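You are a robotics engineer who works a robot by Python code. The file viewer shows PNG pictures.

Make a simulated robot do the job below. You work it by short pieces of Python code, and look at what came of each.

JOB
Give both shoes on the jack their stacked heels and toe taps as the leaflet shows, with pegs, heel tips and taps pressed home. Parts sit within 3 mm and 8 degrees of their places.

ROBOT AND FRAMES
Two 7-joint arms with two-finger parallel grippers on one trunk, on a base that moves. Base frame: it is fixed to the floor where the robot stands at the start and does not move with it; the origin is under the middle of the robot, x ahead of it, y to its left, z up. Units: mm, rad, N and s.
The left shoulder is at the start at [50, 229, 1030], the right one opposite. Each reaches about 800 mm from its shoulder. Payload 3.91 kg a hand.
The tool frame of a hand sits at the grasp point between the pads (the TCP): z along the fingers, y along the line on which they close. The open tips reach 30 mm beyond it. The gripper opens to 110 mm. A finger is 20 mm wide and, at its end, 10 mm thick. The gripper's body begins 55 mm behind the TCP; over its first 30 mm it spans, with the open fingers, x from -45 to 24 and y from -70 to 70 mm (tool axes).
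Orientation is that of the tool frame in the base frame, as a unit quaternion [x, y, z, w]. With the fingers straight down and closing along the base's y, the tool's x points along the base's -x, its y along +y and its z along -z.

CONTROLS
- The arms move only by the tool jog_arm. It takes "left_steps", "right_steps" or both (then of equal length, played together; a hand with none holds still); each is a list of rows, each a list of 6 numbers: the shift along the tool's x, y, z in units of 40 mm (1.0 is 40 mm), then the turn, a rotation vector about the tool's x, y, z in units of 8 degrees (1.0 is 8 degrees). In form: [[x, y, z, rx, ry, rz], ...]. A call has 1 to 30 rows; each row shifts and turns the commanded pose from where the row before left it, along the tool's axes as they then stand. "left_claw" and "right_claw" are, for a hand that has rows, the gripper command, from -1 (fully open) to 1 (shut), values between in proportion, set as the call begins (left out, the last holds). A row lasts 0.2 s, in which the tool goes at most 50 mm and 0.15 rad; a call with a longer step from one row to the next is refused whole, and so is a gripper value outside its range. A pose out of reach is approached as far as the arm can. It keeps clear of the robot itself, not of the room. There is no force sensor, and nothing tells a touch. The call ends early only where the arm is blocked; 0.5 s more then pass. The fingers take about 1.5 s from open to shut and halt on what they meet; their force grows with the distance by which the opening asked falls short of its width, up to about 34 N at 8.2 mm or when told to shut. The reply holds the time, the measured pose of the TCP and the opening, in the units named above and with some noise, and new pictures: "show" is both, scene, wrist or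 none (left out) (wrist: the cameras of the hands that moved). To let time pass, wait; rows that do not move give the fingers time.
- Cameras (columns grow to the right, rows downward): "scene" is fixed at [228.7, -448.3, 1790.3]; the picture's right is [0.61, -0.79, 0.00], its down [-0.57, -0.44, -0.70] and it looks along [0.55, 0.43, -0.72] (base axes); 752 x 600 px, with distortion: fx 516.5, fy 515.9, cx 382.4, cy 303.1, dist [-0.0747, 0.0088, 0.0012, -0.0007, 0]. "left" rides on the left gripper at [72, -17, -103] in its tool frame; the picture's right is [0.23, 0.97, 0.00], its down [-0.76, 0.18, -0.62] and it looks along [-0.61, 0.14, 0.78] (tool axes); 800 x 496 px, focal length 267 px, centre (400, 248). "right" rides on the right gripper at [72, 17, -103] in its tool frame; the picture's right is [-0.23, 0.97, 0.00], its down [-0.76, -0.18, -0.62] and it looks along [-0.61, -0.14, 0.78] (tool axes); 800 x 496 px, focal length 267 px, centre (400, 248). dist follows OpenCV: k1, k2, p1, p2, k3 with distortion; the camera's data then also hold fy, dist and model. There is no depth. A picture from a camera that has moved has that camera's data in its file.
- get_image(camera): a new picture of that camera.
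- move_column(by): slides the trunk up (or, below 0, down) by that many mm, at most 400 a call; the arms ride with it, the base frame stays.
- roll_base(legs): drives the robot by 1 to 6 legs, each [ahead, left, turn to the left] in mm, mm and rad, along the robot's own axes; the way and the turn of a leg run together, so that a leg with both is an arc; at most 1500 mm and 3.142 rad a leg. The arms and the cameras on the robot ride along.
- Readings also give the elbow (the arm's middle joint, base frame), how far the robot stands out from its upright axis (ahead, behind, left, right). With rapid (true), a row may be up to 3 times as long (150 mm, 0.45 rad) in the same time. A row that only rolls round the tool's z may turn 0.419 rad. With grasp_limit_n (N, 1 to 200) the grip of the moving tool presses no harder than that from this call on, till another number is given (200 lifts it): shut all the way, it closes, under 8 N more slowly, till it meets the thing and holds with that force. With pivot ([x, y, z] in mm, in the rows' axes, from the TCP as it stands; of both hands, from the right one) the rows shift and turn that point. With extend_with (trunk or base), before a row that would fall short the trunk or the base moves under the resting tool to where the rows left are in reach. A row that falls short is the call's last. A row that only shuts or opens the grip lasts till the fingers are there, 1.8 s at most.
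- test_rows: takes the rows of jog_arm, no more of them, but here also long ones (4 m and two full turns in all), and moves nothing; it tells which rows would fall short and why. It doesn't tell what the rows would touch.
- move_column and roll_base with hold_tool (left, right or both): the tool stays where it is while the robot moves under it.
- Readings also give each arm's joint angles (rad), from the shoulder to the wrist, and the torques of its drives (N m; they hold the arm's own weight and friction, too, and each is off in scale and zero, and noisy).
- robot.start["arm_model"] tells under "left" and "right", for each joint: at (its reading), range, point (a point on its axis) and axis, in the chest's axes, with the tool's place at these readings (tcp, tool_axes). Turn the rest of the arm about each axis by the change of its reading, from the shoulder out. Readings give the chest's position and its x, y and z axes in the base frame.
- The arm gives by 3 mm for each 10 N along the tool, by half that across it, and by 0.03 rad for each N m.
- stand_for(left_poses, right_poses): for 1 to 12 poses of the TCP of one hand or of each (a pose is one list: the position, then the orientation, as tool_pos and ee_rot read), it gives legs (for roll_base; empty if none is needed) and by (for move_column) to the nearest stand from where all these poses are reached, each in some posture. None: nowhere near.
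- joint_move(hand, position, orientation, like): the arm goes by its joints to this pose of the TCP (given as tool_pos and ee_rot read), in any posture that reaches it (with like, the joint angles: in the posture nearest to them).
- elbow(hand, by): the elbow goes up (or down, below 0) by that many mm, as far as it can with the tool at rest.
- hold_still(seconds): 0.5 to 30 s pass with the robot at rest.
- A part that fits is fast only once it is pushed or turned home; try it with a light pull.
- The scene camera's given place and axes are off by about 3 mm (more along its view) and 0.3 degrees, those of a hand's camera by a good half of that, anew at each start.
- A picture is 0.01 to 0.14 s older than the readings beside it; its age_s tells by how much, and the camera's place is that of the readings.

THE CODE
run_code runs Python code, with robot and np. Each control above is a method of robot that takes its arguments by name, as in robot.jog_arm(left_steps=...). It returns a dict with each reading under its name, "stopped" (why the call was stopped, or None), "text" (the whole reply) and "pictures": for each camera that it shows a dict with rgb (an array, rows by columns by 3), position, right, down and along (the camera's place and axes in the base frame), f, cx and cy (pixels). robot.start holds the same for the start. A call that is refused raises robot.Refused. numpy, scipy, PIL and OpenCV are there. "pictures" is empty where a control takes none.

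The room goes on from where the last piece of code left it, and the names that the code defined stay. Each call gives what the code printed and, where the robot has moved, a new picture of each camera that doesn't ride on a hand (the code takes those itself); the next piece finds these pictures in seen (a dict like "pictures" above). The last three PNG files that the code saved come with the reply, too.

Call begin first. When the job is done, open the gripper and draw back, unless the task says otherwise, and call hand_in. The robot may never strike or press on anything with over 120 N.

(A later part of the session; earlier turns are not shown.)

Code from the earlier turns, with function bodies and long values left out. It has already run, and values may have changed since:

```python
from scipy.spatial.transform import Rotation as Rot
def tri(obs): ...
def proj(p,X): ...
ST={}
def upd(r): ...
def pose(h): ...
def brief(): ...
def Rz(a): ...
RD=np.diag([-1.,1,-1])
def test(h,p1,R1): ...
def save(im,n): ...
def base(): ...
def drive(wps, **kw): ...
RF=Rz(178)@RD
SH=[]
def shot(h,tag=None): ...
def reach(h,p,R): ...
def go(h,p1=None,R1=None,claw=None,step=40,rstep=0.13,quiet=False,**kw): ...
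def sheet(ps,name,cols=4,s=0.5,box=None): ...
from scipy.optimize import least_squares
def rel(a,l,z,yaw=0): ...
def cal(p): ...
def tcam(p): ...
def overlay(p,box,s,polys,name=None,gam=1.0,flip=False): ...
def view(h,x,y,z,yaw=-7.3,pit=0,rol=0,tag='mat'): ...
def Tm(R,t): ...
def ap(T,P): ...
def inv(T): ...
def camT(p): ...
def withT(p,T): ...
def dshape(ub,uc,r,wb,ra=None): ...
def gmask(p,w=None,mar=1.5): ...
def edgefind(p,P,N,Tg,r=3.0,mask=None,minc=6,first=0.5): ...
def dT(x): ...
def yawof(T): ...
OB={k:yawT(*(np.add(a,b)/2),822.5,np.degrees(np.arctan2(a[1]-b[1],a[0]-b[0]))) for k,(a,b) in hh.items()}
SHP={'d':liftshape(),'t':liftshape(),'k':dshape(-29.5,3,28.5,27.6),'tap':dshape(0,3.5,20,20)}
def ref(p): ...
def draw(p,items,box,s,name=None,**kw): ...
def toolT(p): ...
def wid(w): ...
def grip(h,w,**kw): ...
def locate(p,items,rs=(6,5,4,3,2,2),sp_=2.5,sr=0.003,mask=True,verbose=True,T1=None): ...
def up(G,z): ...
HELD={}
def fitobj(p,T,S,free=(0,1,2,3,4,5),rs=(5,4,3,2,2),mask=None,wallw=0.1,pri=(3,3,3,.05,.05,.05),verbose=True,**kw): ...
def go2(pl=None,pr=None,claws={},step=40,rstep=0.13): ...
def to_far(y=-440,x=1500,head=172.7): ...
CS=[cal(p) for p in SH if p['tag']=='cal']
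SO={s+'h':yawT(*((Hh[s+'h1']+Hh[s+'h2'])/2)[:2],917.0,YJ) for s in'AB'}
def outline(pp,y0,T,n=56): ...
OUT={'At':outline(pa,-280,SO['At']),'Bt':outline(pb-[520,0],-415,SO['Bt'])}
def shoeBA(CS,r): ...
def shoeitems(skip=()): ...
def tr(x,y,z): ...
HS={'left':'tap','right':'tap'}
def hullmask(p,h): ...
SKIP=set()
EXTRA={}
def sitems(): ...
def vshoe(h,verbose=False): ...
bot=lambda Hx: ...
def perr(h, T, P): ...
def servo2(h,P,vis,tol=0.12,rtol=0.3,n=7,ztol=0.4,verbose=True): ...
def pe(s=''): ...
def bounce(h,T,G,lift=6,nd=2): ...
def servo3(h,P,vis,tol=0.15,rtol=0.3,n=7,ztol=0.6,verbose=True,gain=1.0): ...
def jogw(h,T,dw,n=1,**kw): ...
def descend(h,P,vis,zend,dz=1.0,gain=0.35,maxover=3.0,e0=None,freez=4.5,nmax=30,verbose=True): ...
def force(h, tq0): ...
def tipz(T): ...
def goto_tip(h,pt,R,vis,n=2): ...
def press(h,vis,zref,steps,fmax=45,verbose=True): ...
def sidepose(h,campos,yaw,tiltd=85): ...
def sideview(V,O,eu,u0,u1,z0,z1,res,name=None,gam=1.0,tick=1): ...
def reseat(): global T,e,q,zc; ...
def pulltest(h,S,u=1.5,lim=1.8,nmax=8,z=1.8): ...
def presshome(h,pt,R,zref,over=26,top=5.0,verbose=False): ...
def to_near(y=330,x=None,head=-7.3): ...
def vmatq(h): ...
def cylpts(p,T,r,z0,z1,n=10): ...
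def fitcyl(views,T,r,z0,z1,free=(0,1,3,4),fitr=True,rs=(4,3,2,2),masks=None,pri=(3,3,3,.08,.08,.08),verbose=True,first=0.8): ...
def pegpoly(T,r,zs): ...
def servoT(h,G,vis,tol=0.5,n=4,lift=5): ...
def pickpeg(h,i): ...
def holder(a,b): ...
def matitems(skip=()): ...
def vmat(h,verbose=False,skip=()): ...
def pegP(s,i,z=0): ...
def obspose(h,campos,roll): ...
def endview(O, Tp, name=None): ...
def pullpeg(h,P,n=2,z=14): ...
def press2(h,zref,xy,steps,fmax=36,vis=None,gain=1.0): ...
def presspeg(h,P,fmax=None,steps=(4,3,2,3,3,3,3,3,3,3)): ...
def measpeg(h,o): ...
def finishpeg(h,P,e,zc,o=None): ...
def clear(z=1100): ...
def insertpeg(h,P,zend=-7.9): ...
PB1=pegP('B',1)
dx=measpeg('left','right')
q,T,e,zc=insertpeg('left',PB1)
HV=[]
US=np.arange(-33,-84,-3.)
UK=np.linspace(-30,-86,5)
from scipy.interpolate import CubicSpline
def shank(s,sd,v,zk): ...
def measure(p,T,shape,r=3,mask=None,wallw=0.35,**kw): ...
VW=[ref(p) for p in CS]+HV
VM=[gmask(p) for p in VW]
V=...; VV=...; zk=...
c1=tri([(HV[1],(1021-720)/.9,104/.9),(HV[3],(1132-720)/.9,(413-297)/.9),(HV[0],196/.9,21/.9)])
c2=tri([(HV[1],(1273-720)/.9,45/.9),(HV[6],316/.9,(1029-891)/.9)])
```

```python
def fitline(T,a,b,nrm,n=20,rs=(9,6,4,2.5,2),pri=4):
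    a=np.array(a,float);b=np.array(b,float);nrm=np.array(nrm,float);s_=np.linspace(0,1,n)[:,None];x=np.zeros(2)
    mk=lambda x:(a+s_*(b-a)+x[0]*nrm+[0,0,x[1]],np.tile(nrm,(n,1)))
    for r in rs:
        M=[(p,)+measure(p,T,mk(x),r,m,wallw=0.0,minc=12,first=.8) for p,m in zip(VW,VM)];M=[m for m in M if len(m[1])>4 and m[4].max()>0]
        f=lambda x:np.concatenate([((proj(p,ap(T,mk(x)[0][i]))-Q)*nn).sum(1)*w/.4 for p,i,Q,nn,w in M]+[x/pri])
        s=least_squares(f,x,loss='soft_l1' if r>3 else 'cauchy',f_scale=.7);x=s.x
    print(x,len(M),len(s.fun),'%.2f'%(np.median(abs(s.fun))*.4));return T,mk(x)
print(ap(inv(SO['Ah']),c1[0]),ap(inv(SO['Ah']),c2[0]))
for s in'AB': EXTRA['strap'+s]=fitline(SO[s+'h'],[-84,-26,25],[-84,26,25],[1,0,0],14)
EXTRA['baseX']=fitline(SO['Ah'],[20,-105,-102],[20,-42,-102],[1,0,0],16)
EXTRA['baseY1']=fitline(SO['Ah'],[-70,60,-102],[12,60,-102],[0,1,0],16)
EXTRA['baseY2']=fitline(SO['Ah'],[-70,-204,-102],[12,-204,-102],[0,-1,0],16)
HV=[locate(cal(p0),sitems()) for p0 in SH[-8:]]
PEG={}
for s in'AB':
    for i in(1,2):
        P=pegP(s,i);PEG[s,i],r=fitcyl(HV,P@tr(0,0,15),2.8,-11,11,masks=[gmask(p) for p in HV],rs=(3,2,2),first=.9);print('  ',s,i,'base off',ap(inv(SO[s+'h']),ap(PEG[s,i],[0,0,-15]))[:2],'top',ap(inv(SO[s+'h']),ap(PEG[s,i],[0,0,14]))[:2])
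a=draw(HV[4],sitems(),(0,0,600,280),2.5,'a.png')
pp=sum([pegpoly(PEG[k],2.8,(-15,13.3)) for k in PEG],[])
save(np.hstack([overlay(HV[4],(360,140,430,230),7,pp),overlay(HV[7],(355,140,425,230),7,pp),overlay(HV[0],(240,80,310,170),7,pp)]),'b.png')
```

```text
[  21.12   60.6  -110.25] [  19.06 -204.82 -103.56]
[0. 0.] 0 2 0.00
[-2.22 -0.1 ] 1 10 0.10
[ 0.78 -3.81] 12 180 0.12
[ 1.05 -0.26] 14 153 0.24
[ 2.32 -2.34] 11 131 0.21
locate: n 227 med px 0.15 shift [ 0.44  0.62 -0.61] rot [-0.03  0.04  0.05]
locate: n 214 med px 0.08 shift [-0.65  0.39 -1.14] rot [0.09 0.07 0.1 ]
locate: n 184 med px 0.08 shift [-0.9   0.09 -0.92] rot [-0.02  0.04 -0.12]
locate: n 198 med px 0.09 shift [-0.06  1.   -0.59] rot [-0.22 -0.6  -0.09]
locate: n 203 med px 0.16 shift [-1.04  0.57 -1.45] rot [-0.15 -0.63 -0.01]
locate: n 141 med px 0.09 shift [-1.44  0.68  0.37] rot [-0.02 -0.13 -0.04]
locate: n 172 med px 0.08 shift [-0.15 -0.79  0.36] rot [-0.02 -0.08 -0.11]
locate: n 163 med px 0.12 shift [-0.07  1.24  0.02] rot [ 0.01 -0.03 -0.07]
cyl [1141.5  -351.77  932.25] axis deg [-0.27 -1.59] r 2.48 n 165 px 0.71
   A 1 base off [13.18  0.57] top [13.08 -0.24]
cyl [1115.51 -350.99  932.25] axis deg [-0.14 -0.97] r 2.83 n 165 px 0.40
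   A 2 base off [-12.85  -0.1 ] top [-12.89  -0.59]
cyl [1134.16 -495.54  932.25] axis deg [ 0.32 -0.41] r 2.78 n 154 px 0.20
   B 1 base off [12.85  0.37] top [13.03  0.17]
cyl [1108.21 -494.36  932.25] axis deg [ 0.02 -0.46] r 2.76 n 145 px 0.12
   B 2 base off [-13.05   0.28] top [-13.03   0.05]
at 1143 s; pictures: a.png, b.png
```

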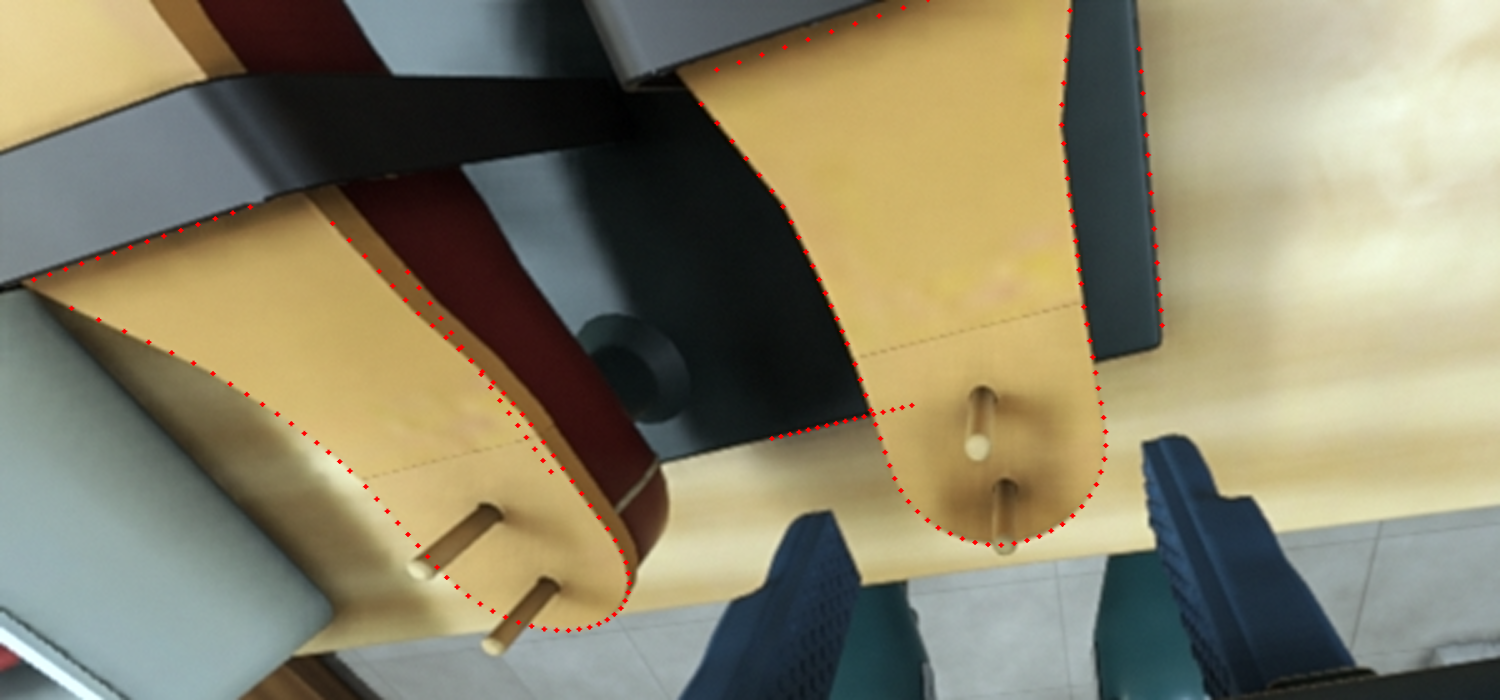

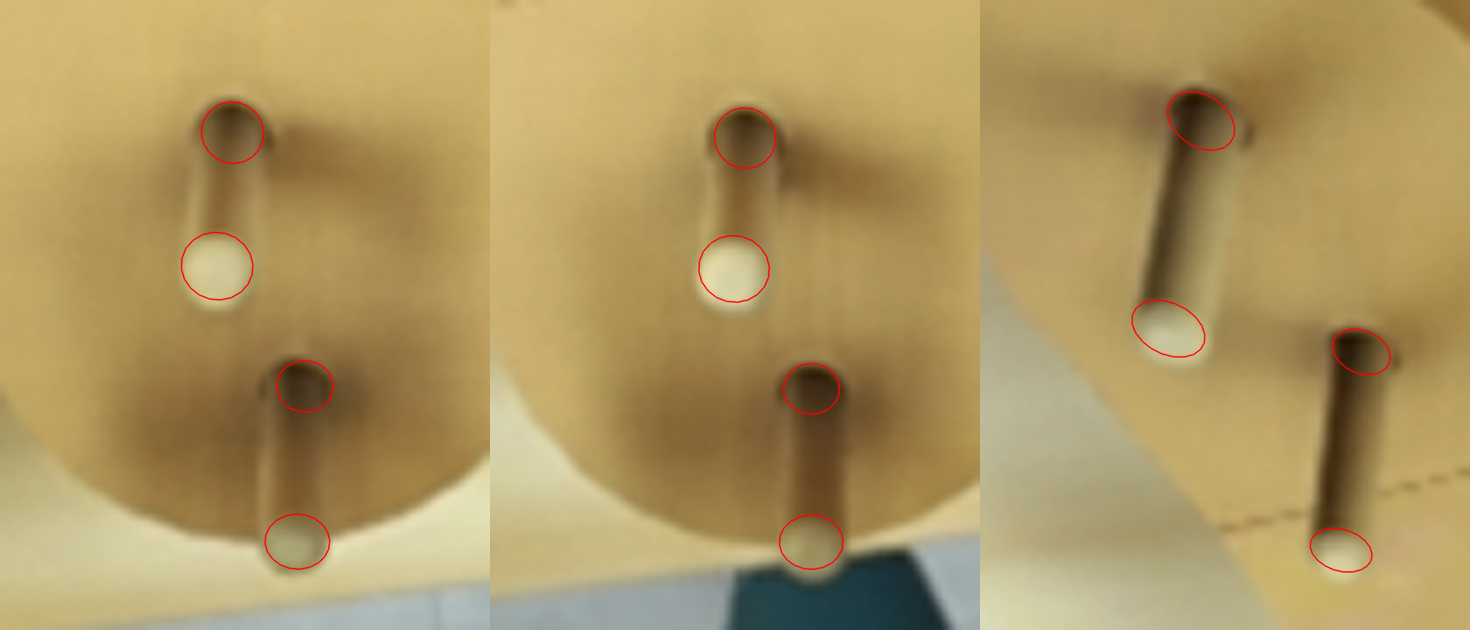

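```python
for k in('strapA','strapB'): EXTRA.pop(k)
def named(): return {**{k:(SO[k],OUT[k]) for k in SO if k not in SKIP},**EXTRA}
def resid(q,mask=None):
    o=[]
    for k,(T,S) in named().items():
        i,Q,n,w=measure(q,T,S,2.5,gmask(q) if mask is None else mask,wallw=0.1)
        if (w>.5).sum()>3: r=((Q-proj(q,ap(T,S[0][i])))*n).sum(1)[w>.5];o.append('%s n%d %.2f/%.2f'%(k,len(r),np.median(r),np.median(abs(r-np.median(r)))))
    print('    ',' | '.join(o))
for p0 in SH[-5:]:
    for sr in(0.003,0.0003):
        q=locate(cal(p0),sitems(),sr=sr);print('     tip',ap(toolT(q),[0,0,30]));resid(q)
```

```text
locate: n 173 med px 0.09 shift [-0.07  1.01 -0.58] rot [-0.22 -0.61 -0.08]
     tip [1128.57 -350.75  988.76]
     Ah n40 -0.02/0.11 | Bh n22 0.00/0.12 | shA1 n16 -0.03/0.04 | shA-1 n17 -0.07/0.06 | shB-1 n17 0.06/0.04 | baseX n13 -0.02/0.07 | baseY1 n16 0.09/0.15
locate: n 173 med px 0.10 shift [-0.05  0.98 -0.56] rot [-0.22 -0.61 -0.07]
     tip [1128.59 -350.77  988.77]
     Ah n40 -0.02/0.10 | Bh n22 -0.00/0.11 | shA1 n16 -0.03/0.06 | shA-1 n17 -0.06/0.06 | shB-1 n17 0.05/0.05 | baseX n13 -0.03/0.07 | baseY1 n16 0.11/0.15
locate: n 181 med px 0.17 shift [-1.01  0.59 -1.45] rot [-0.15 -0.64 -0.  ]
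     tip [1129.03 -351.62  953.16]
     Ah n40 -0.12/0.16 | Bh n24 -0.03/0.12 | shA1 n15 -0.16/0.04 | shA-1 n17 -0.12/0.09 | shB-1 n17 0.25/0.24 | baseX n12 0.04/0.10 | baseY1 n16 0.22/0.15 | baseY2 n9 -1.21/0.59
locate: n 181 med px 0.17 shift [-0.98  0.59 -1.45] rot [-0.15 -0.65 -0.  ]
     tip [1129.05 -351.62  953.16]
     Ah n40 -0.12/0.16 | Bh n24 -0.03/0.12 | shA1 n15 -0.16/0.04 | shA-1 n17 -0.12/0.09 | shB-1 n17 0.25/0.24 | baseX n12 0.03/0.10 | baseY1 n16 0.22/0.15 | baseY2 n9 -1.21/0.59
locate: n 133 med px 0.11 shift [-1.2   0.78  0.36] rot [ 0.01 -0.16 -0.06]
     tip [1128.28 -424.87 1009.17]
     Ah n30 0.04/0.20 | Bh n27 0.01/0.09 | shB-1 n17 -0.01/0.10 | baseX n16 0.00/0.06
locate: n 133 med px 0.11 shift [-1.51  0.11  0.37] rot [-0. -0.  0.]
     tip [1128.1  -425.13 1009.22]
     Ah n30 0.01/0.20 | Bh n27 -0.03/0.10 | shB-1 n17 0.02/0.11 | baseX n16 0.01/0.05
locate: n 162 med px 0.08 shift [-0.25 -0.76  0.36] rot [-0.04 -0.08 -0.1 ]
     tip [1120.28 -494.67  990.22]
     Ah n26 0.04/0.12 | Bh n40 -0.03/0.14 | shA1 n6 -0.03/0.03 | shB1 n17 -0.05/0.05 | shB-1 n17 -0.02/0.05 | baseX n16 -0.03/0.06 | baseY2 n16 0.01/0.04
locate: n 162 med px 0.08 shift [-0.09 -0.84  0.35] rot [-0.   -0.08 -0.1 ]
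     tip [1120.37 -494.71  990.17]
     Ah n26 0.04/0.10 | Bh n40 -0.03/0.14 | shA1 n6 -0.00/0.03 | shB1 n17 -0.07/0.05 | shB-1 n17 -0.02/0.05 | baseX n16 -0.05/0.06 | baseY2 n16 -0.02/0.04
locate: n 156 med px 0.12 shift [-0.14  1.25  0.03] rot [-0.   -0.04 -0.06]
     tip [1120.87 -493.93  955.1 ]
     Ah n25 -0.08/0.11 | Bh n39 -0.05/0.13 | shA1 n5 0.20/0.07 | shB1 n16 -0.10/0.11 | shB-1 n17 -0.01/0.20 | baseX n16 0.02/0.02 | baseY2 n15 -0.02/0.89
locate: n 156 med px 0.11 shift [-0.15  1.13 -0.04] rot [-0.   -0.01 -0.05]
     tip [1120.89 -493.96  955.03]
     Ah n25 -0.06/0.10 | Bh n39 -0.07/0.13 | shA1 n5 0.21/0.07 | shB1 n16 -0.14/0.11 | shB-1 n17 -0.02/0.20 | baseX n16 0.03/0.02 | baseY2 n15 -0.10/0.92
at 1143 s; pictures: none, as the robot has not moved
```

```python
def locate(p,items,rs=(6,5,4,3,2,2),sp_=2.5,sr=0.002,mask=True,verbose=True,T1=None):
    m=gmask(p) if mask is True else mask;T0=camT(p);x=np.zeros(6)
    for r in rs:
        q=withT(p,T0@dT(x));M=[]
        for T,S in items:
            idx,Q,n,w=measure(q,T,S,r,m,wallw=0.1)
            if len(idx)>3: M.append((ap(T,S[0][idx]),Q,n,w))
        P,Q,n,w=[np.concatenate([m_[i] for m_ in M]) for i in range(4)]
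        def f(x):
            e=((proj(withT(p,T0@dT(x)),P)-Q)*n).sum(1)*w/.4;z=(e/.7)**2
            e=np.sign(e)*.7*np.sqrt(2*(np.sqrt(1+z)-1) if r>3 else np.log1p(z))
            return np.concatenate([e,x/[sp_,sp_,sp_,sr,sr,sr]])
        s=least_squares(f,x,x_scale=[1,1,1,.005,.005,.005]);x=s.x
    p['Tc']=T0@dT(x);p['q']=(len(P),np.median(abs(s.fun[:-6])[w>.5])*.4)
    if verbose: print('locate: n %d med px %.2f'%p['q'],'shift',p['Tc'][:3,3]-T0[:3,3],'rot',np.degrees(x[3:]))
    return ref(p)
EXTRA.pop('baseY2')
for p0 in SH[-5:-3]:
    for sr in(0.002,0.0002):
        q=locate(cal(p0),sitems(),sr=sr);print('     tip',ap(toolT(q),[0,0,30]),'reading',p0['tp']+p0['tR']@[0,0,30]);resid(q)
```

```text
locate: n 174 med px 0.12 shift [-0.34  0.54 -0.16] rot [-0.19 -0.46 -0.06]
     tip [1128.36 -350.83  989.14] reading [1127.38 -351.    990.9 ]
     Ah n40 0.01/0.13 | Bh n22 -0.07/0.14 | shA1 n16 -0.06/0.09 | shA-1 n17 0.04/0.05 | shB-1 n17 0.04/0.06 | baseX n12 -0.05/0.04 | baseY1 n16 0.47/0.13
locate: n 173 med px 0.25 shift [-0.82 -0.87  1.43] rot [-0.   -0.01  0.  ]
     tip [1127.8  -350.97  990.47] reading [1127.38 -351.    990.9 ]
     Ah n40 0.04/0.21 | Bh n21 -0.31/0.15 | shA1 n17 0.08/0.25 | shA-1 n17 0.20/0.06 | shB-1 n17 0.07/0.18 | baseX n13 -0.33/0.04 | baseY1 n16 1.75/0.12
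locate: n 173 med px 0.14 shift [-1.67 -0.02 -0.78] rot [-0.16 -0.39  0.04]
     tip [1128.57 -351.58  953.83] reading [1127.9 -351.2  955.1]
     Ah n40 0.03/0.13 | Bh n24 -0.08/0.12 | shA1 n16 -0.05/0.08 | shA-1 n17 0.03/0.05 | shB-1 n17 0.14/0.24 | baseX n12 -0.01/0.10 | baseY1 n16 0.89/0.17
locate: n 175 med px 0.28 shift [-2.06 -0.93  0.16] rot [-0.   -0.01  0.  ]
     tip [1128.13 -351.45  954.56] reading [1127.9 -351.2  955.1]
     Ah n40 -0.04/0.27 | Bh n25 -0.39/0.44 | shA1 n16 0.02/0.26 | shA-1 n17 0.25/0.09 | shB-1 n17 0.24/0.37 | baseX n12 -0.15/0.05 | baseY1 n16 2.00/0.12
at 1143 s; pictures: none, as the robot has not moved
```

```python
go('right',[1121,-480,1090],quiet=True);go('right',[1130,-330,1140],Rz(88)@RD,quiet=True)
go2(rel(380,200,1170),rel(380,-200,1170),{'left':wid(66),'right':wid(66)})
SHP['lift']=SHP['d']
def outline_dense(k):
    P=dshape(-30,1.3,28.8,27.8,29.2)[0];P=np.vstack([P,[[-30,27.8,0],[-30,-27.8,0]]]);return ap(OB[k],P)
def clearance(k,w=66,u=-2):
    d=1e9
    for j in OB:
        if j==k: continue
        L=ap(inv(OB[k]),outline_dense(j));dx=np.maximum(abs(L[:,0]-u)-11,0);dy=np.maximum(np.maximum(abs(L[:,1])-(w/2+10.5),w/2-abs(L[:,1])),0);d=min(d,np.hypot(dx,dy).min())
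    return d
print({k:round(clearance(k),1) for k in OB})
def stand_near(h,k,out=20):
    c=OB[k][:2,3];ey=np.array([np.sin(np.radians(7.3)),np.cos(np.radians(7.3))]);ex=np.array([ey[1],-ey[0]]);O=np.array([303.,391])
    return O+ey*((c-O)@ey+(229+out)*(1 if h=='right' else -1))
b=stand_near('right','d6',40);print(b,stand_near('left','d4'))
r=to_near(b[1]);brief()
```

```text
{'d1': np.float64(11.0), 'd2': np.float64(9.7), 't1': np.float64(9.1), 't2': np.float64(0.0), 'd3': np.float64(16.3), 't3': np.float64(17.2), 't4': np.float64(1.8), 'd4': np.float64(10.7), 't5': np.float64(3.3), 'd5': np.float64(11.4), 't6': np.float64(5.2), 'd6': np.float64(5.7), 'k1': np.float64(11.7), 'k2': np.float64(11.3)}
[325.71 568.25] [281.13 220.27]
base [1766.1  880.3] head 173.4 stop None
base [ 254.9 1070.1] head 174.5 stop None
base [248.3 573.1] head -7.4 stop None
base [326.7 569. ] head -7.4 stop None
t 1186.3 base [323.0, 566.9, -0.128] chest [326.7, 569.0, 1180.8] out [427.0, 295.0, 515.0, 514.0] stop None
  left [729.1, 717.3, 1168.3] [0.067, 0.998, 0.003, -0.003] w 66.0 q [1.986, 0.866, -1.475, 1.941, -1.155, 1.854, -1.998] el [629.2, 984.2, 1270.1]
  right [677.9, 322.6, 1170.6] [0.067, 0.998, -0.001, -0.002] w 66.2 q [2.007, 0.866, -1.494, 1.939, -1.147, 1.843, -1.993] el [509.8, 90.1, 1274.0]
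at 1186 s; pictures: scene
```

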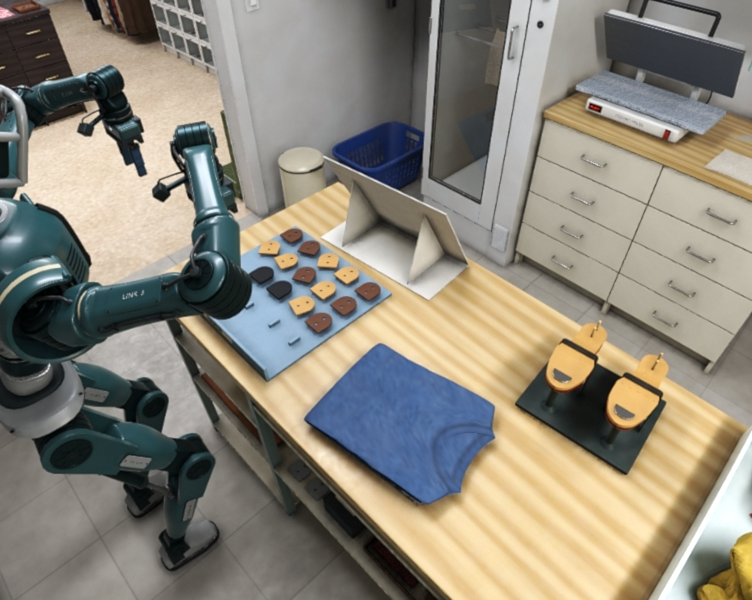

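```python
PICKED={}
def lmask(q): return gmask(q,mar=1)
def fitheld(h,q,verbose=True):
    S=SHP[HS[h]];Hn=fitobj(tcam(q),HELD[h],S,rs=(4,3,2,2),mask=lmask(q),pri=(2,2,.25,.004,.02,.05),verbose=verbose);return Hn
def picklift(h,k,flip=False,w=65,force_n=15):
    th=5.5 if k[0]=='k' else 3.5;below=1.5 if k[0]!='k' else -1.0
    R=Rz(yawof(OB[k])+(180 if flip else 0))@RD;c=ap(OB[k],[-2,0,0]);G=Tm(R,[c[0],c[1],c[2]-th-below+30])
    print(k,'clearance %.1f'%clearance(k,w));assert clearance(k,w)>2.5
    U=up(G,70)
    if not reach(h,U[:3,3],R): print(test(h,U[:3,3],R)['text']);return False
    go(h,U[:3,3],R,claw=wid(w),quiet=True,grasp_limit_n=200)
    if not reach(h,G[:3,3],R): print(test(h,G[:3,3],R)['text']);return False
    go(h,up(G,25)[:3,3],R,quiet=True)
    q,T=servoT(h,up(G,10),vmat,tol=.7,n=3)
    if np.linalg.norm((G[:3,3]-T[:3,3])[:2])>1.6: print('off');return False
    q0,T=servoT(h,G,vmat,tol=.7,n=3)
    if np.linalg.norm(G[:3,3]-T[:3,3])>1.6: print('off');return False
    w1=grip(h,0,grasp_limit_n=force_n);q1,T=vmat(h,skip=[k]);print('w',w1)
    if abs(w1-57)>2.5: return False
    HELD[h]=inv(T)@OB[k];HS[h]='k' if k[0]=='k' else 'lift';PICKED[k]=OB.pop(k)
    jogw(h,T,[0,0,10],2);jogw(h,T,[0,0,50],2);upd(robot.hold_still(seconds=.5));q2=cal(shot(h))
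    HELD[h]=fitheld(h,q2);print('held',HELD[h][:3,3],'w',ST[h+'_grip_width'])
    draw(tcam(q2),[(HELD[h],SHP[HS[h]])],(310,125,490,285),4,h+'.png',gam=.8);return True
picklift('right','d6')
```

```text
d6 clearance 6.2
servo right iters 2 err [0.04 0.59 0.1 ] rot 0.33 fit n 317 px 0.10
servo right iters 1 err [ 0.26 -0.22  0.02] rot 0.18 fit n 263 px 0.10
w 57.2
fitobj n 66 med px 0.08 d [-0.34 -0.13 -0.13] [ 0.58 -0.81  0.17]
held [-2.12 -0.24 24.86] w 57.2
at 1200 s; pictures: scene, right.png
```

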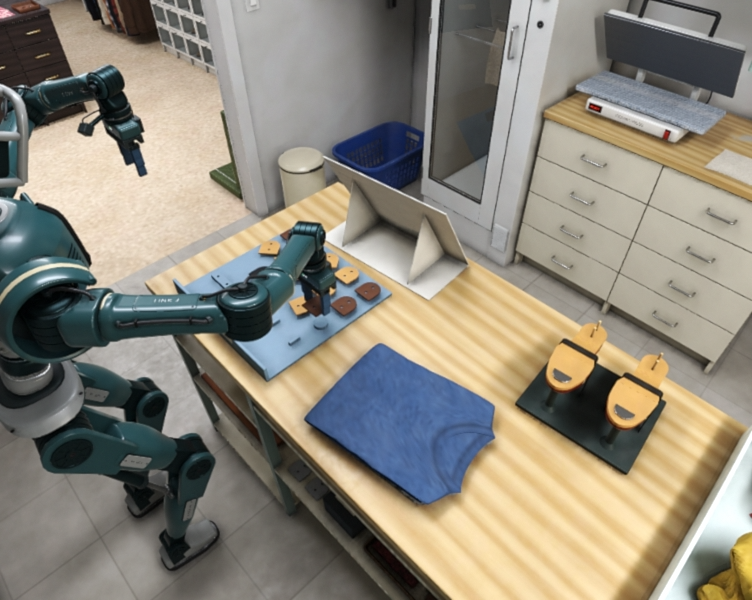

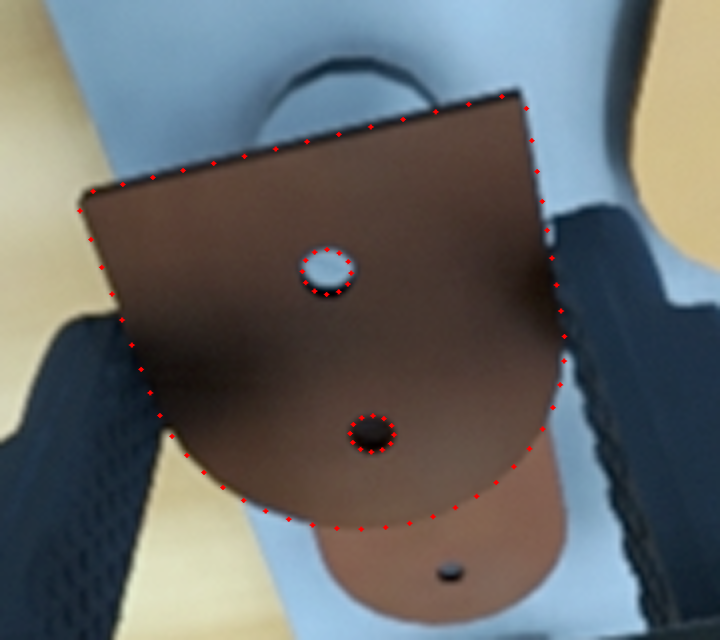

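```python
def column(z):
    d=z-ST['chest position'][2]
    if abs(d)>8: upd(robot.move_column(by=float(d)))
def parkh(h,z=None,yaw=0):
    p,R=pose(h);z=z or ST['chest position'][2]-10
    if p[2]<980: go(h,p+[-20,0,980-p[2]],quiet=True)
    go(h,*rel(380,200 if h=='left' else -200,z,yaw),quiet=True)
def sidestep(b):
    c=base();return drive([(c[0]-30,c[1],None),(b[0]-30,b[1],-7.3),(b[0],b[1],None)])
parkh('right');r=sidestep(stand_near('left','d4'));column(1110)
if picklift('left','d4'): parkh('left');column(1180)
brief()
```

```text
base [282.3 219.9] head -7.2 stop None
d4 clearance 11.1
servo left iters 1 err [ 0.18  0.46 -0.05] rot 0.40 fit n 428 px 0.11
servo left iters 1 err [-0.11  0.01  0.23] rot 0.35 fit n 372 px 0.11
w 56.8
fitobj n 66 med px 0.11 d [-0.37  0.11 -0.14] [ 0.06 -1.16 -0.26]
held [-1.35  0.16 25.11] w 56.8
t 1223.8 base [281.0, 223.1, -0.128] chest [281.4, 220.3, 1177.8] out [430.0, 295.0, 514.0, 513.0] stop None
  left [683.4, 370.8, 1174.5] [0.065, 0.998, -0.001, 0.0] w 56.8 q [2.03, 0.867, -1.503, 1.932, -1.131, 1.845, -2.007] el [579.9, 640.8, 1275.5]
  right [637.7, -26.6, 1173.3] [0.064, 0.998, 0.001, -0.003] w 57.2 q [2.011, 0.86, -1.485, 1.916, -1.141, 1.857, -2.009] el [471.2, -260.2, 1271.5]
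at 1224 s; pictures: scene, left.png
```

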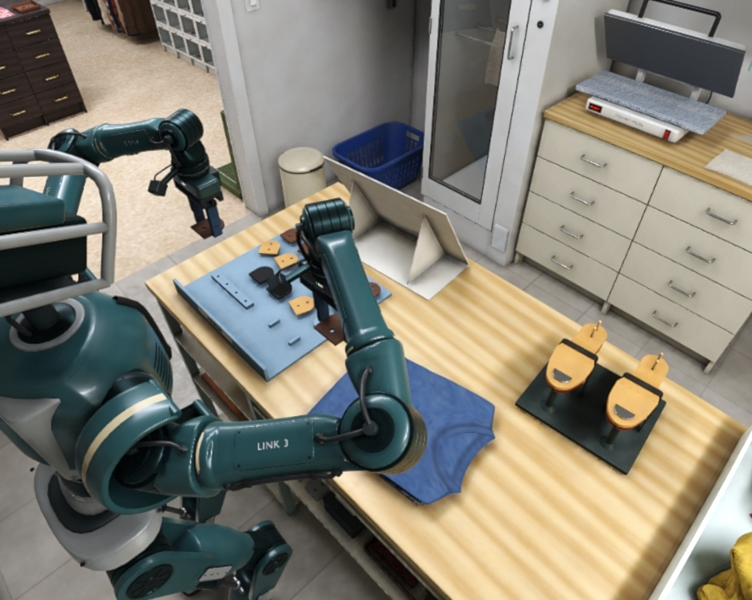

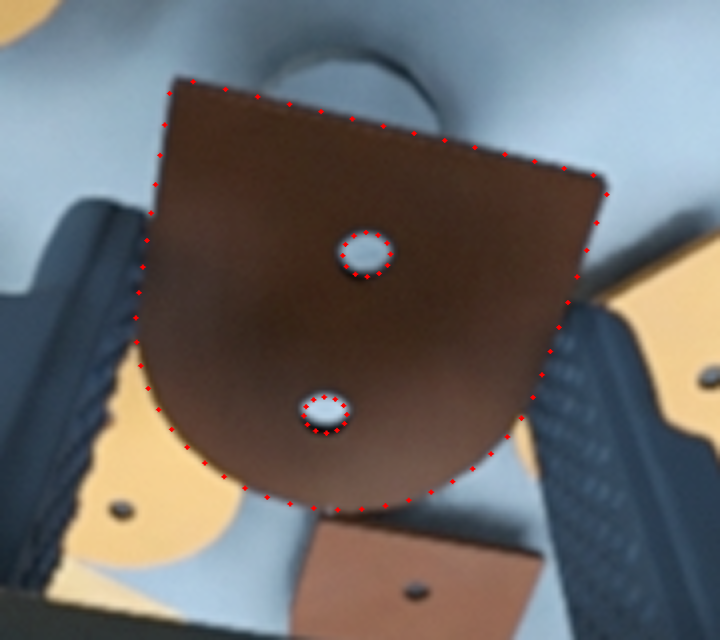

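```python
def turnhand(h,to):
    # to: 180 (camera on the toe side) or 0, at the parking place
    s=-1 if h=='right' else 1;l=200 if h=='left' else -200;z=ST['chest position'][2]-10
    go(h,*rel(380,l,z,90*s),quiet=True);go(h,*rel(380,l,z,170*s if to else 0),quiet=True)
def hover(h,s,ztop=40):
    P=SO[s+'h'];G=P@tr(0,0,ztop)@inv(HELD[h])
    go(h,up(G,60)[:3,3],G[:3,:3],quiet=True)
    q,T=vshoe(h);HELD[h]=fitheld(h,q)
    q,T=servo3(h,P@tr(0,0,ztop),vshoe,tol=0.3,n=5,gain=.5);return q,T
r=to_far()
if not r['stopped']:
    turnhand('right',180)
    q,T=hover('right','A')
    pp=sum([pegpoly(pegP('A',i),2.8,(29,)) for i in(1,2)],[])
    overlay(q,(100,0,600,290),2.8,[(ap(T_,S[0]),(255,0,0),None) for T_,S in sitems()+[(T@HELD['right'],SHP['lift'])]],'a.png');resid(q,hullmask(q,'right'))
```

```text
base [ 270.1 1079.2] head 172.9 stop None
base [1770.3  882. ] head 173.0 stop None
base [1699.1 -383.5] head 172.5 stop None
base [1498.9 -439.3] head 172.8 stop None
fitobj n 66 med px 0.15 d [-0.16  0.1  -0.  ] [-0.15  0.24  0.22]
servo right iters 4 err [-0.38  0.45 -0.18] rot [ 0.02 -0.03 -0.05] fit n 129 px 0.15
     Ah n4 -0.05/0.00 | Bh n22 -0.12/0.13 | shA1 n16 -0.21/0.13 | shA-1 n17 -0.06/0.05 | shB-1 n17 0.12/0.16 | baseX n5 0.01/0.06 | baseY1 n16 0.47/0.12
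at 1277 s; pictures: scene, a.png
```

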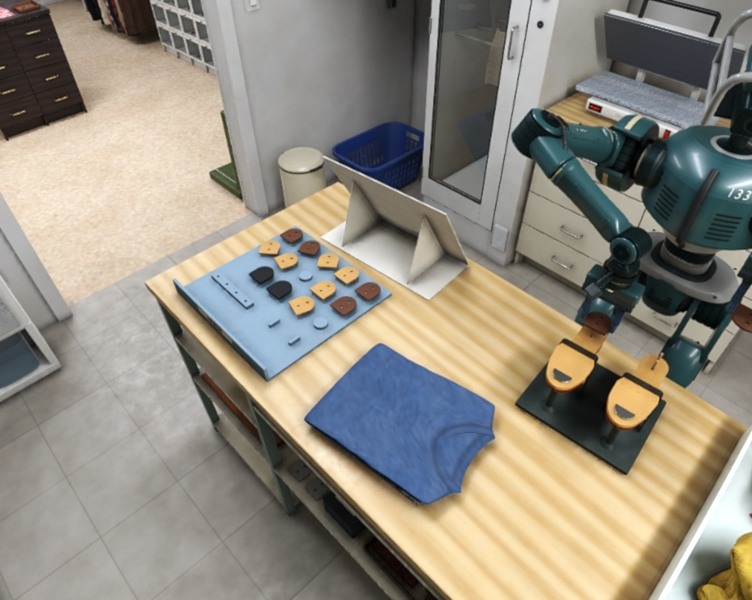

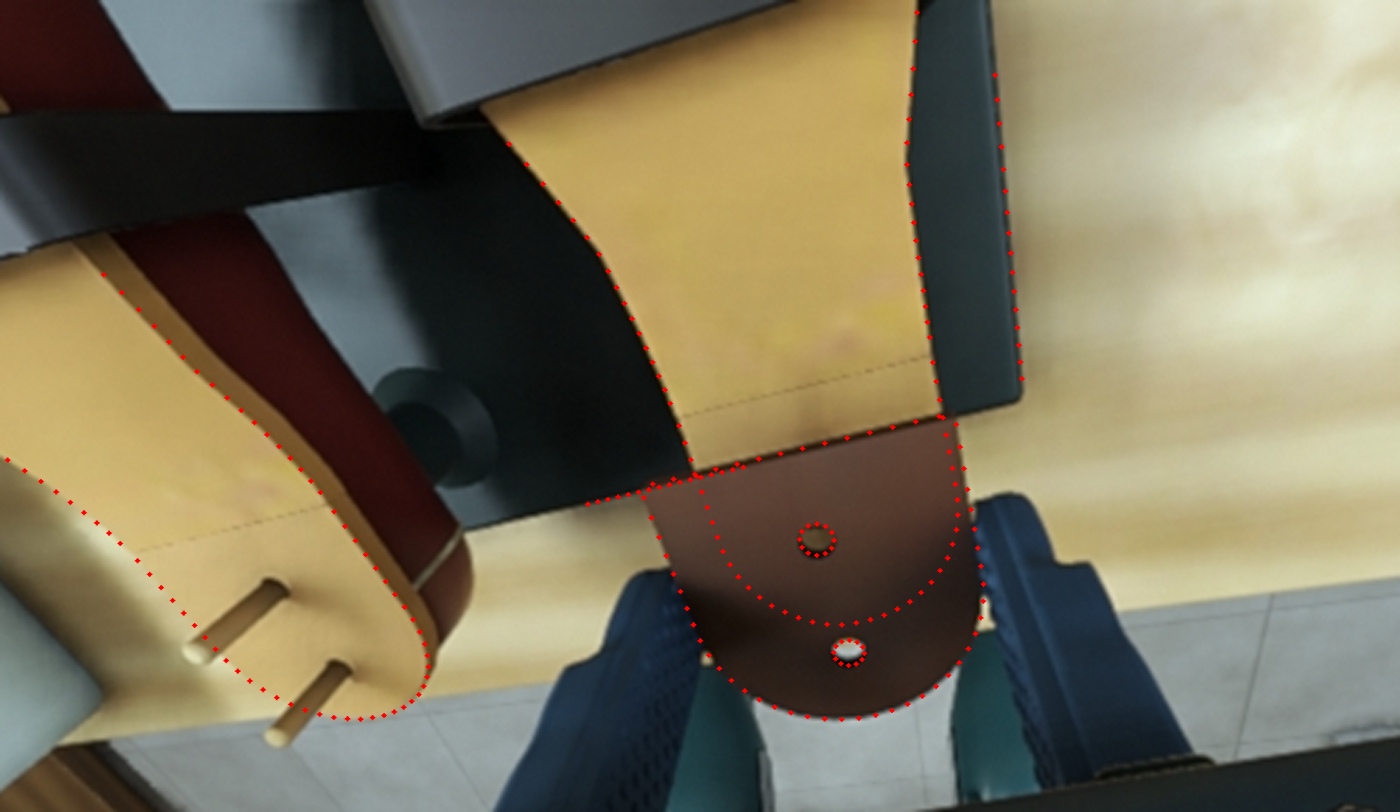

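```python
def thread(h,s,zend,steps=None,verbose=True,off=(0,0)):
    P=SO[s+'h']@tr(off[0],off[1],0);q,T=vshoe(h);e,re=perr(h,T,P);zc=e[2];o=[];H0=HELD[h];ok=True;tq0=np.array(ST[h+'_joint torques'])
    OL=(SHP[HS[h]][0][:54],SHP[HS[h]][1][:54])
    Hr=fitobj(tcam(q),H0,OL,rs=(3,2),mask=lmask(q),pri=(2,2,.05,.004,.05,.05),verbose=False)
    while e[2]>zend+0.5:
        d=min(1.3 if e[2]>28 else 2.5,max(e[2]-zend,1.1));c=-0.3*e[:2] if e[2]>33.5 else -0.15*e[:2]
        jogw(h,T,P[:3,:3]@[c[0],c[1],-d]);zc-=d;q,T=vshoe(h);e,re=perr(h,T,P)
        Hn=fitobj(tcam(q),Hr,OL,rs=(3,2),mask=lmask(q),pri=(2,2,.05,.004,.05,.05),verbose=False);D=inv(Hr)@Hn;pit=np.degrees(Rot.from_matrix(D[:3,:3]).as_rotvec())[1]
        o.append('%.1f(%.1f,%.1f)l%.1f p%.1f x%.1f'%(e[2],e[0],e[1],e[2]-zc,pit,D[0,3]))
        if e[2]-zc>2.4 or abs(pit)>3 or ST['stopped']: ok=False;break
    if verbose or not ok: print(' | '.join(o))
    return ok,q,T,e
ok,q,T,e=thread('right','A',27)
draw(tcam(q),[(HELD['right'],SHP['lift'])],(310,125,490,285),5,'a.png',gam=.8);print(ok)
```

```text
39.0(0.2,-0.4)l0.4 p0.3 x0.1 | 37.4(-0.0,0.0)l0.1 p0.5 x0.2 | 36.7(-0.2,0.0)l0.7 p0.5 x0.2 | 35.4(-0.0,-0.1)l0.7 p0.4 x0.2 | 34.0(0.1,-0.1)l0.5 p0.3 x0.1 | 32.6(0.0,-0.1)l0.4 p0.2 x0.1 | 31.2(-0.1,-0.2)l0.4 p0.3 x0.1 | 29.7(0.1,-0.2)l0.2 p0.3 x0.1 | 28.5(-0.0,-0.2)l0.3 p0.5 x0.2 | 27.6(-0.2,-0.2)l0.7 p0.4 x0.2 | 26.4(-0.1,-0.2)l0.6 p0.4 x0.2
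True
at 1288 s; pictures: scene, a.png
```

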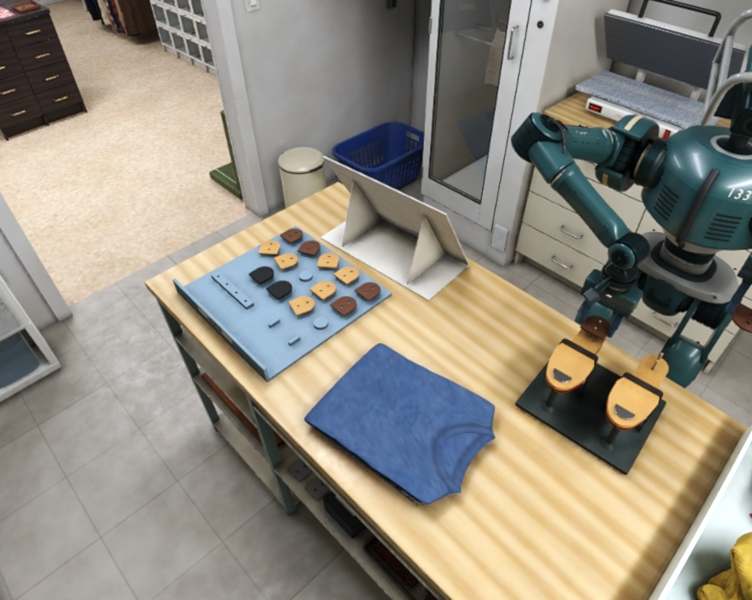

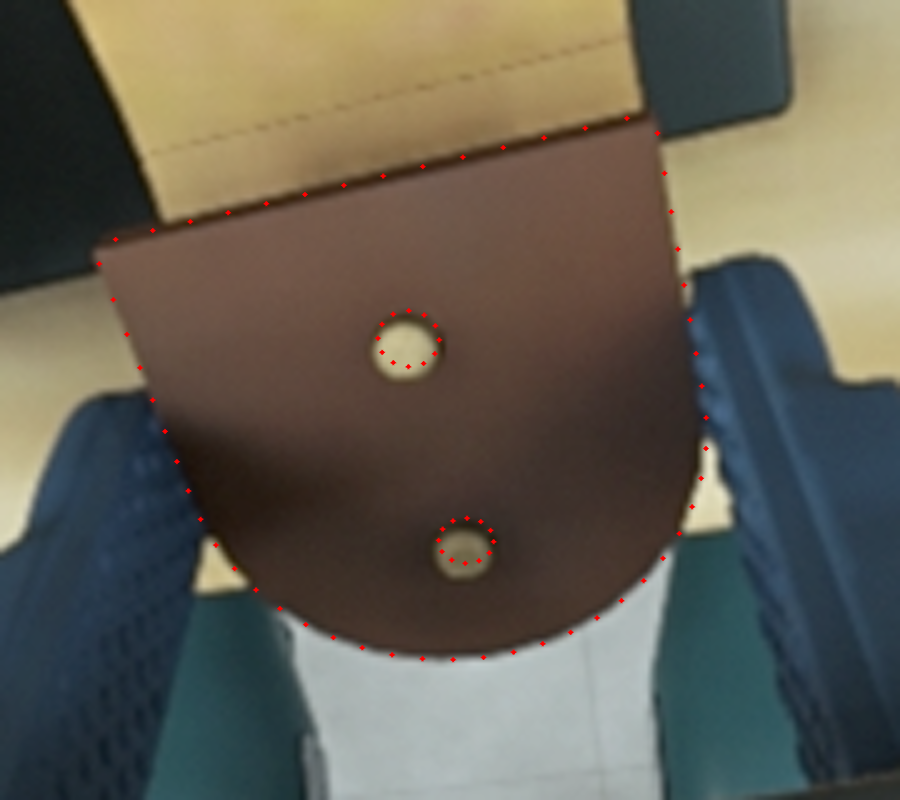

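```python
NL={'A':0,'B':0};TL_=3.8
def release(h,s):
    q,T=vshoe(h);grip(h,66);HS[h]=None;q,T=vshoe(h);NL[s]+=1
    jogw(h,T,[0,0,40-NL[s]*3],3);SKIP.add(s+'h');EXTRA.pop('top'+s,None);q,T=vshoe(h)
    OL=(SHP['lift'][0][:54],SHP['lift'][1][:54])
    Tl=fitobj(q,SO[s+'h']@tr(0,0,NL[s]*TL_),OL,rs=(4,3,2,2),mask=gmask(q),pri=(.5,.5,3,.01,.01,.02),minc=4)
    draw(q,[(Tl,OL)],(320,90,490,240),4,h+'.png');return q,Tl
ok,q,T,e=thread('right','A',6)
if ok: q,Tl=release('right','A')
```

```text
24.0(-0.1,-0.2)l0.0 p0.2 x0.1 | 20.7(0.1,-0.3)l-0.7 p0.1 x0.0 | 18.7(-0.4,0.1)l-0.2 p0.1 x0.0 | 16.8(-0.8,0.2)l0.4 p0.1 x0.0 | 14.0(-0.6,0.2)l0.1 p0.2 x0.1 | 11.6(0.1,0.2)l0.2 p0.2 x0.1 | 8.2(0.2,0.3)l-0.7 p0.2 x0.1 | 6.8(0.1,0.2)l0.1 p0.2 x0.0 | 5.4(0.2,0.2)l-0.2 p0.1 x0.0
fitobj n 54 med px 0.08 d [0.23 0.04 0.61] [-0.08 -0.08 -0.25]
at 1301 s; pictures: scene, right.png
```

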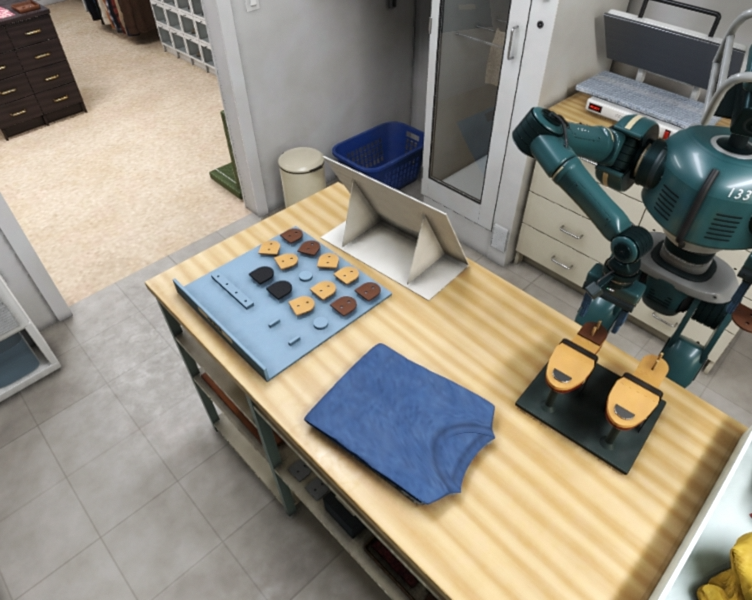

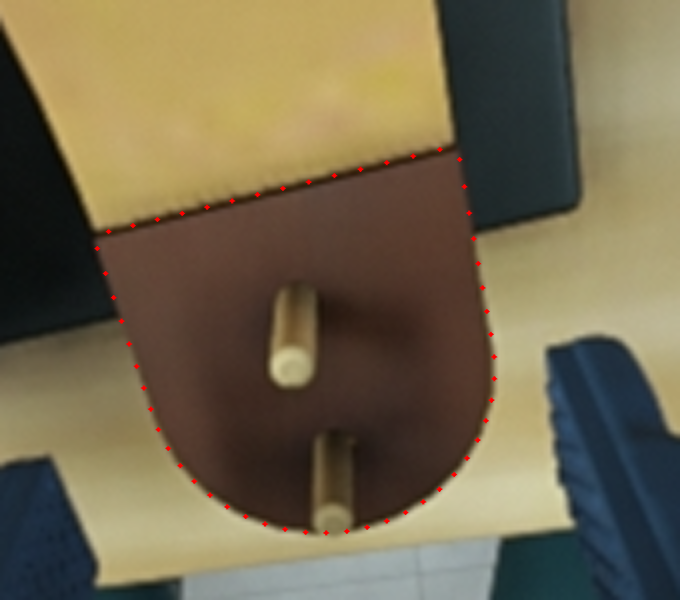

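```python
OL=(SHP['lift'][0][:54],SHP['lift'][1][:54])
def retreat(h):
    p,R=pose(h);go(h,[p[0],p[1],1080],quiet=True);turnhand(h,0)
def place(h,s):
    turnhand(h,180);q,T=hover(h,s)
    ok,q,T,e=thread(h,s,(NL[s]+1)*TL_+2.4)
    if not ok:
        draw(tcam(q),[(HELD[h],SHP['lift'])],(310,125,490,285),5,h+'.png',gam=.8);return False
    q,Tl=release(h,s);EXTRA['top'+s]=(Tl,OL);print(s,NL[s],'top at',(inv(SO[s+'h'])@Tl)[:3,3]);retreat(h);return True
EXTRA['topA']=(Tl,OL);retreat('right')
place('left','B')
```

```text
fitobj n 66 med px 0.12 d [ 0.06 -0.16  0.04] [ 0.06  0.47 -0.39]
servo left iters 3 err [ 0.12 -0.   -0.16] rot [-0.13 -0.    0.26] fit n 136 px 0.09
38.7(0.2,0.0)l0.1 p0.2 x0.1 | 37.6(0.1,0.0)l0.4 p0.3 x0.1 | 36.7(0.1,0.0)l0.8 p0.3 x0.1 | 35.0(-0.6,-0.6)l0.3 p0.2 x0.1 | 34.1(0.1,0.1)l0.7 p0.2 x0.1 | 32.4(0.2,0.1)l0.3 p0.2 x0.1 | 31.2(0.2,0.1)l0.4 p0.1 x0.0 | 29.8(-0.1,0.0)l0.3 p0.3 x0.1 | 28.7(0.1,0.0)l0.5 p0.3 x0.1 | 27.1(0.1,0.1)l0.2 p0.3 x0.1 | 25.1(0.1,0.1)l0.7 p0.5 x0.2 | 22.0(-0.0,0.2)l0.1 p0.5 x0.2 | 19.8(-0.0,0.2)l0.5 p0.6 x0.2 | 17.5(-0.1,0.2)l0.6 p0.6 x0.2 | 14.8(-0.1,0.1)l0.4 p0.6 x0.2 | 12.2(0.1,0.2)l0.3 p0.6 x0.2 | 9.5(-0.0,0.2)l0.1 p0.5 x0.2 | 7.5(0.0,0.2)l0.6 p0.7 x0.3 | 6.3(0.2,0.2)l0.7 p0.7 x0.3
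fitobj n 54 med px 0.08 d [-0.17  0.31  0.96] [-0.05 -0.07  0.5 ]
B 1 top at [-0.17  0.31  4.76]
at 1351 s; pictures: scene, left.png
```

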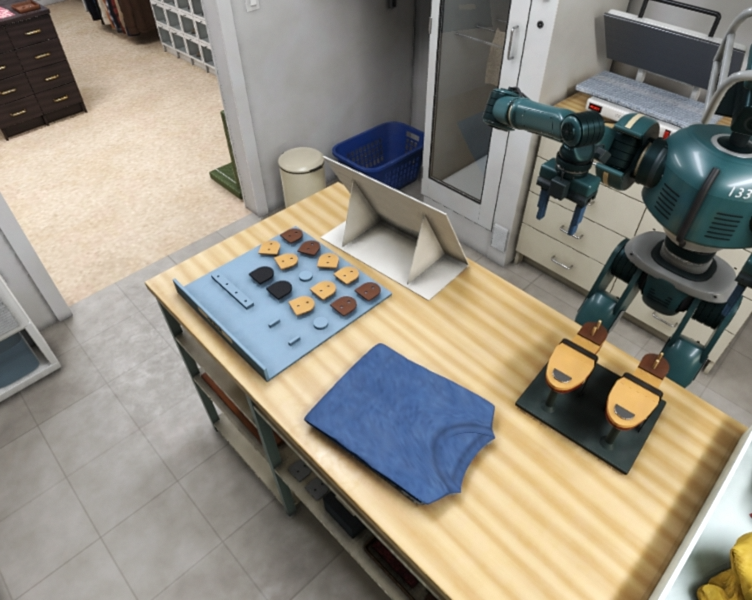

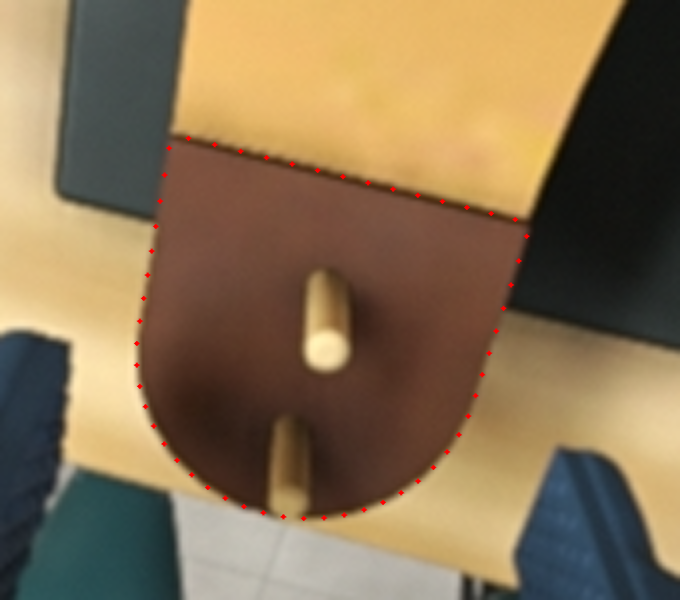

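```python
b=stand_near('left','t3',0);print(b)
r=to_near(b[1])
if not r['stopped']:
    column(1110)
    if picklift('right','t6'):
        parkh('right')
        if picklift('left','t3'): parkh('left');column(1180)
```

```text
[305.   406.62]
base [1767.8  892.7] head 173.3 stop None
base [ 275.1 1073.9] head 173.7 stop None
base [239.9 419.4] head -8.1 stop None
base [304.3 406.5] head -7.3 stop None
t6 clearance 15.4
servo right iters 2 err [-0.25 -0.44  0.26] rot 0.30 fit n 287 px 0.13
servo right iters 1 err [-0.33 -0.31  0.49] rot 0.29 fit n 271 px 0.12
w 57.0
fitobj n 66 med px 0.11 d [-0.35 -0.35  0.62] [-0.05 -0.32 -0.12]
held [-1.54 -0.2  24.03] w 57.0
t3 clearance 17.4
servo left iters 1 err [ 0.17  0.51 -0.26] rot 0.25 fit n 242 px 0.17
servo left iters 1 err [-0.02  0.48  0.35] rot 0.17 fit n 233 px 0.17
w 57.2
fitobj n 66 med px 0.10 d [-0.71 -0.35  0.27] [ 0.07 -0.78 -0.34]
held [-1.7   0.02 24.42] w 57.2
at 1418 s; pictures: scene, right.png, left.png
```

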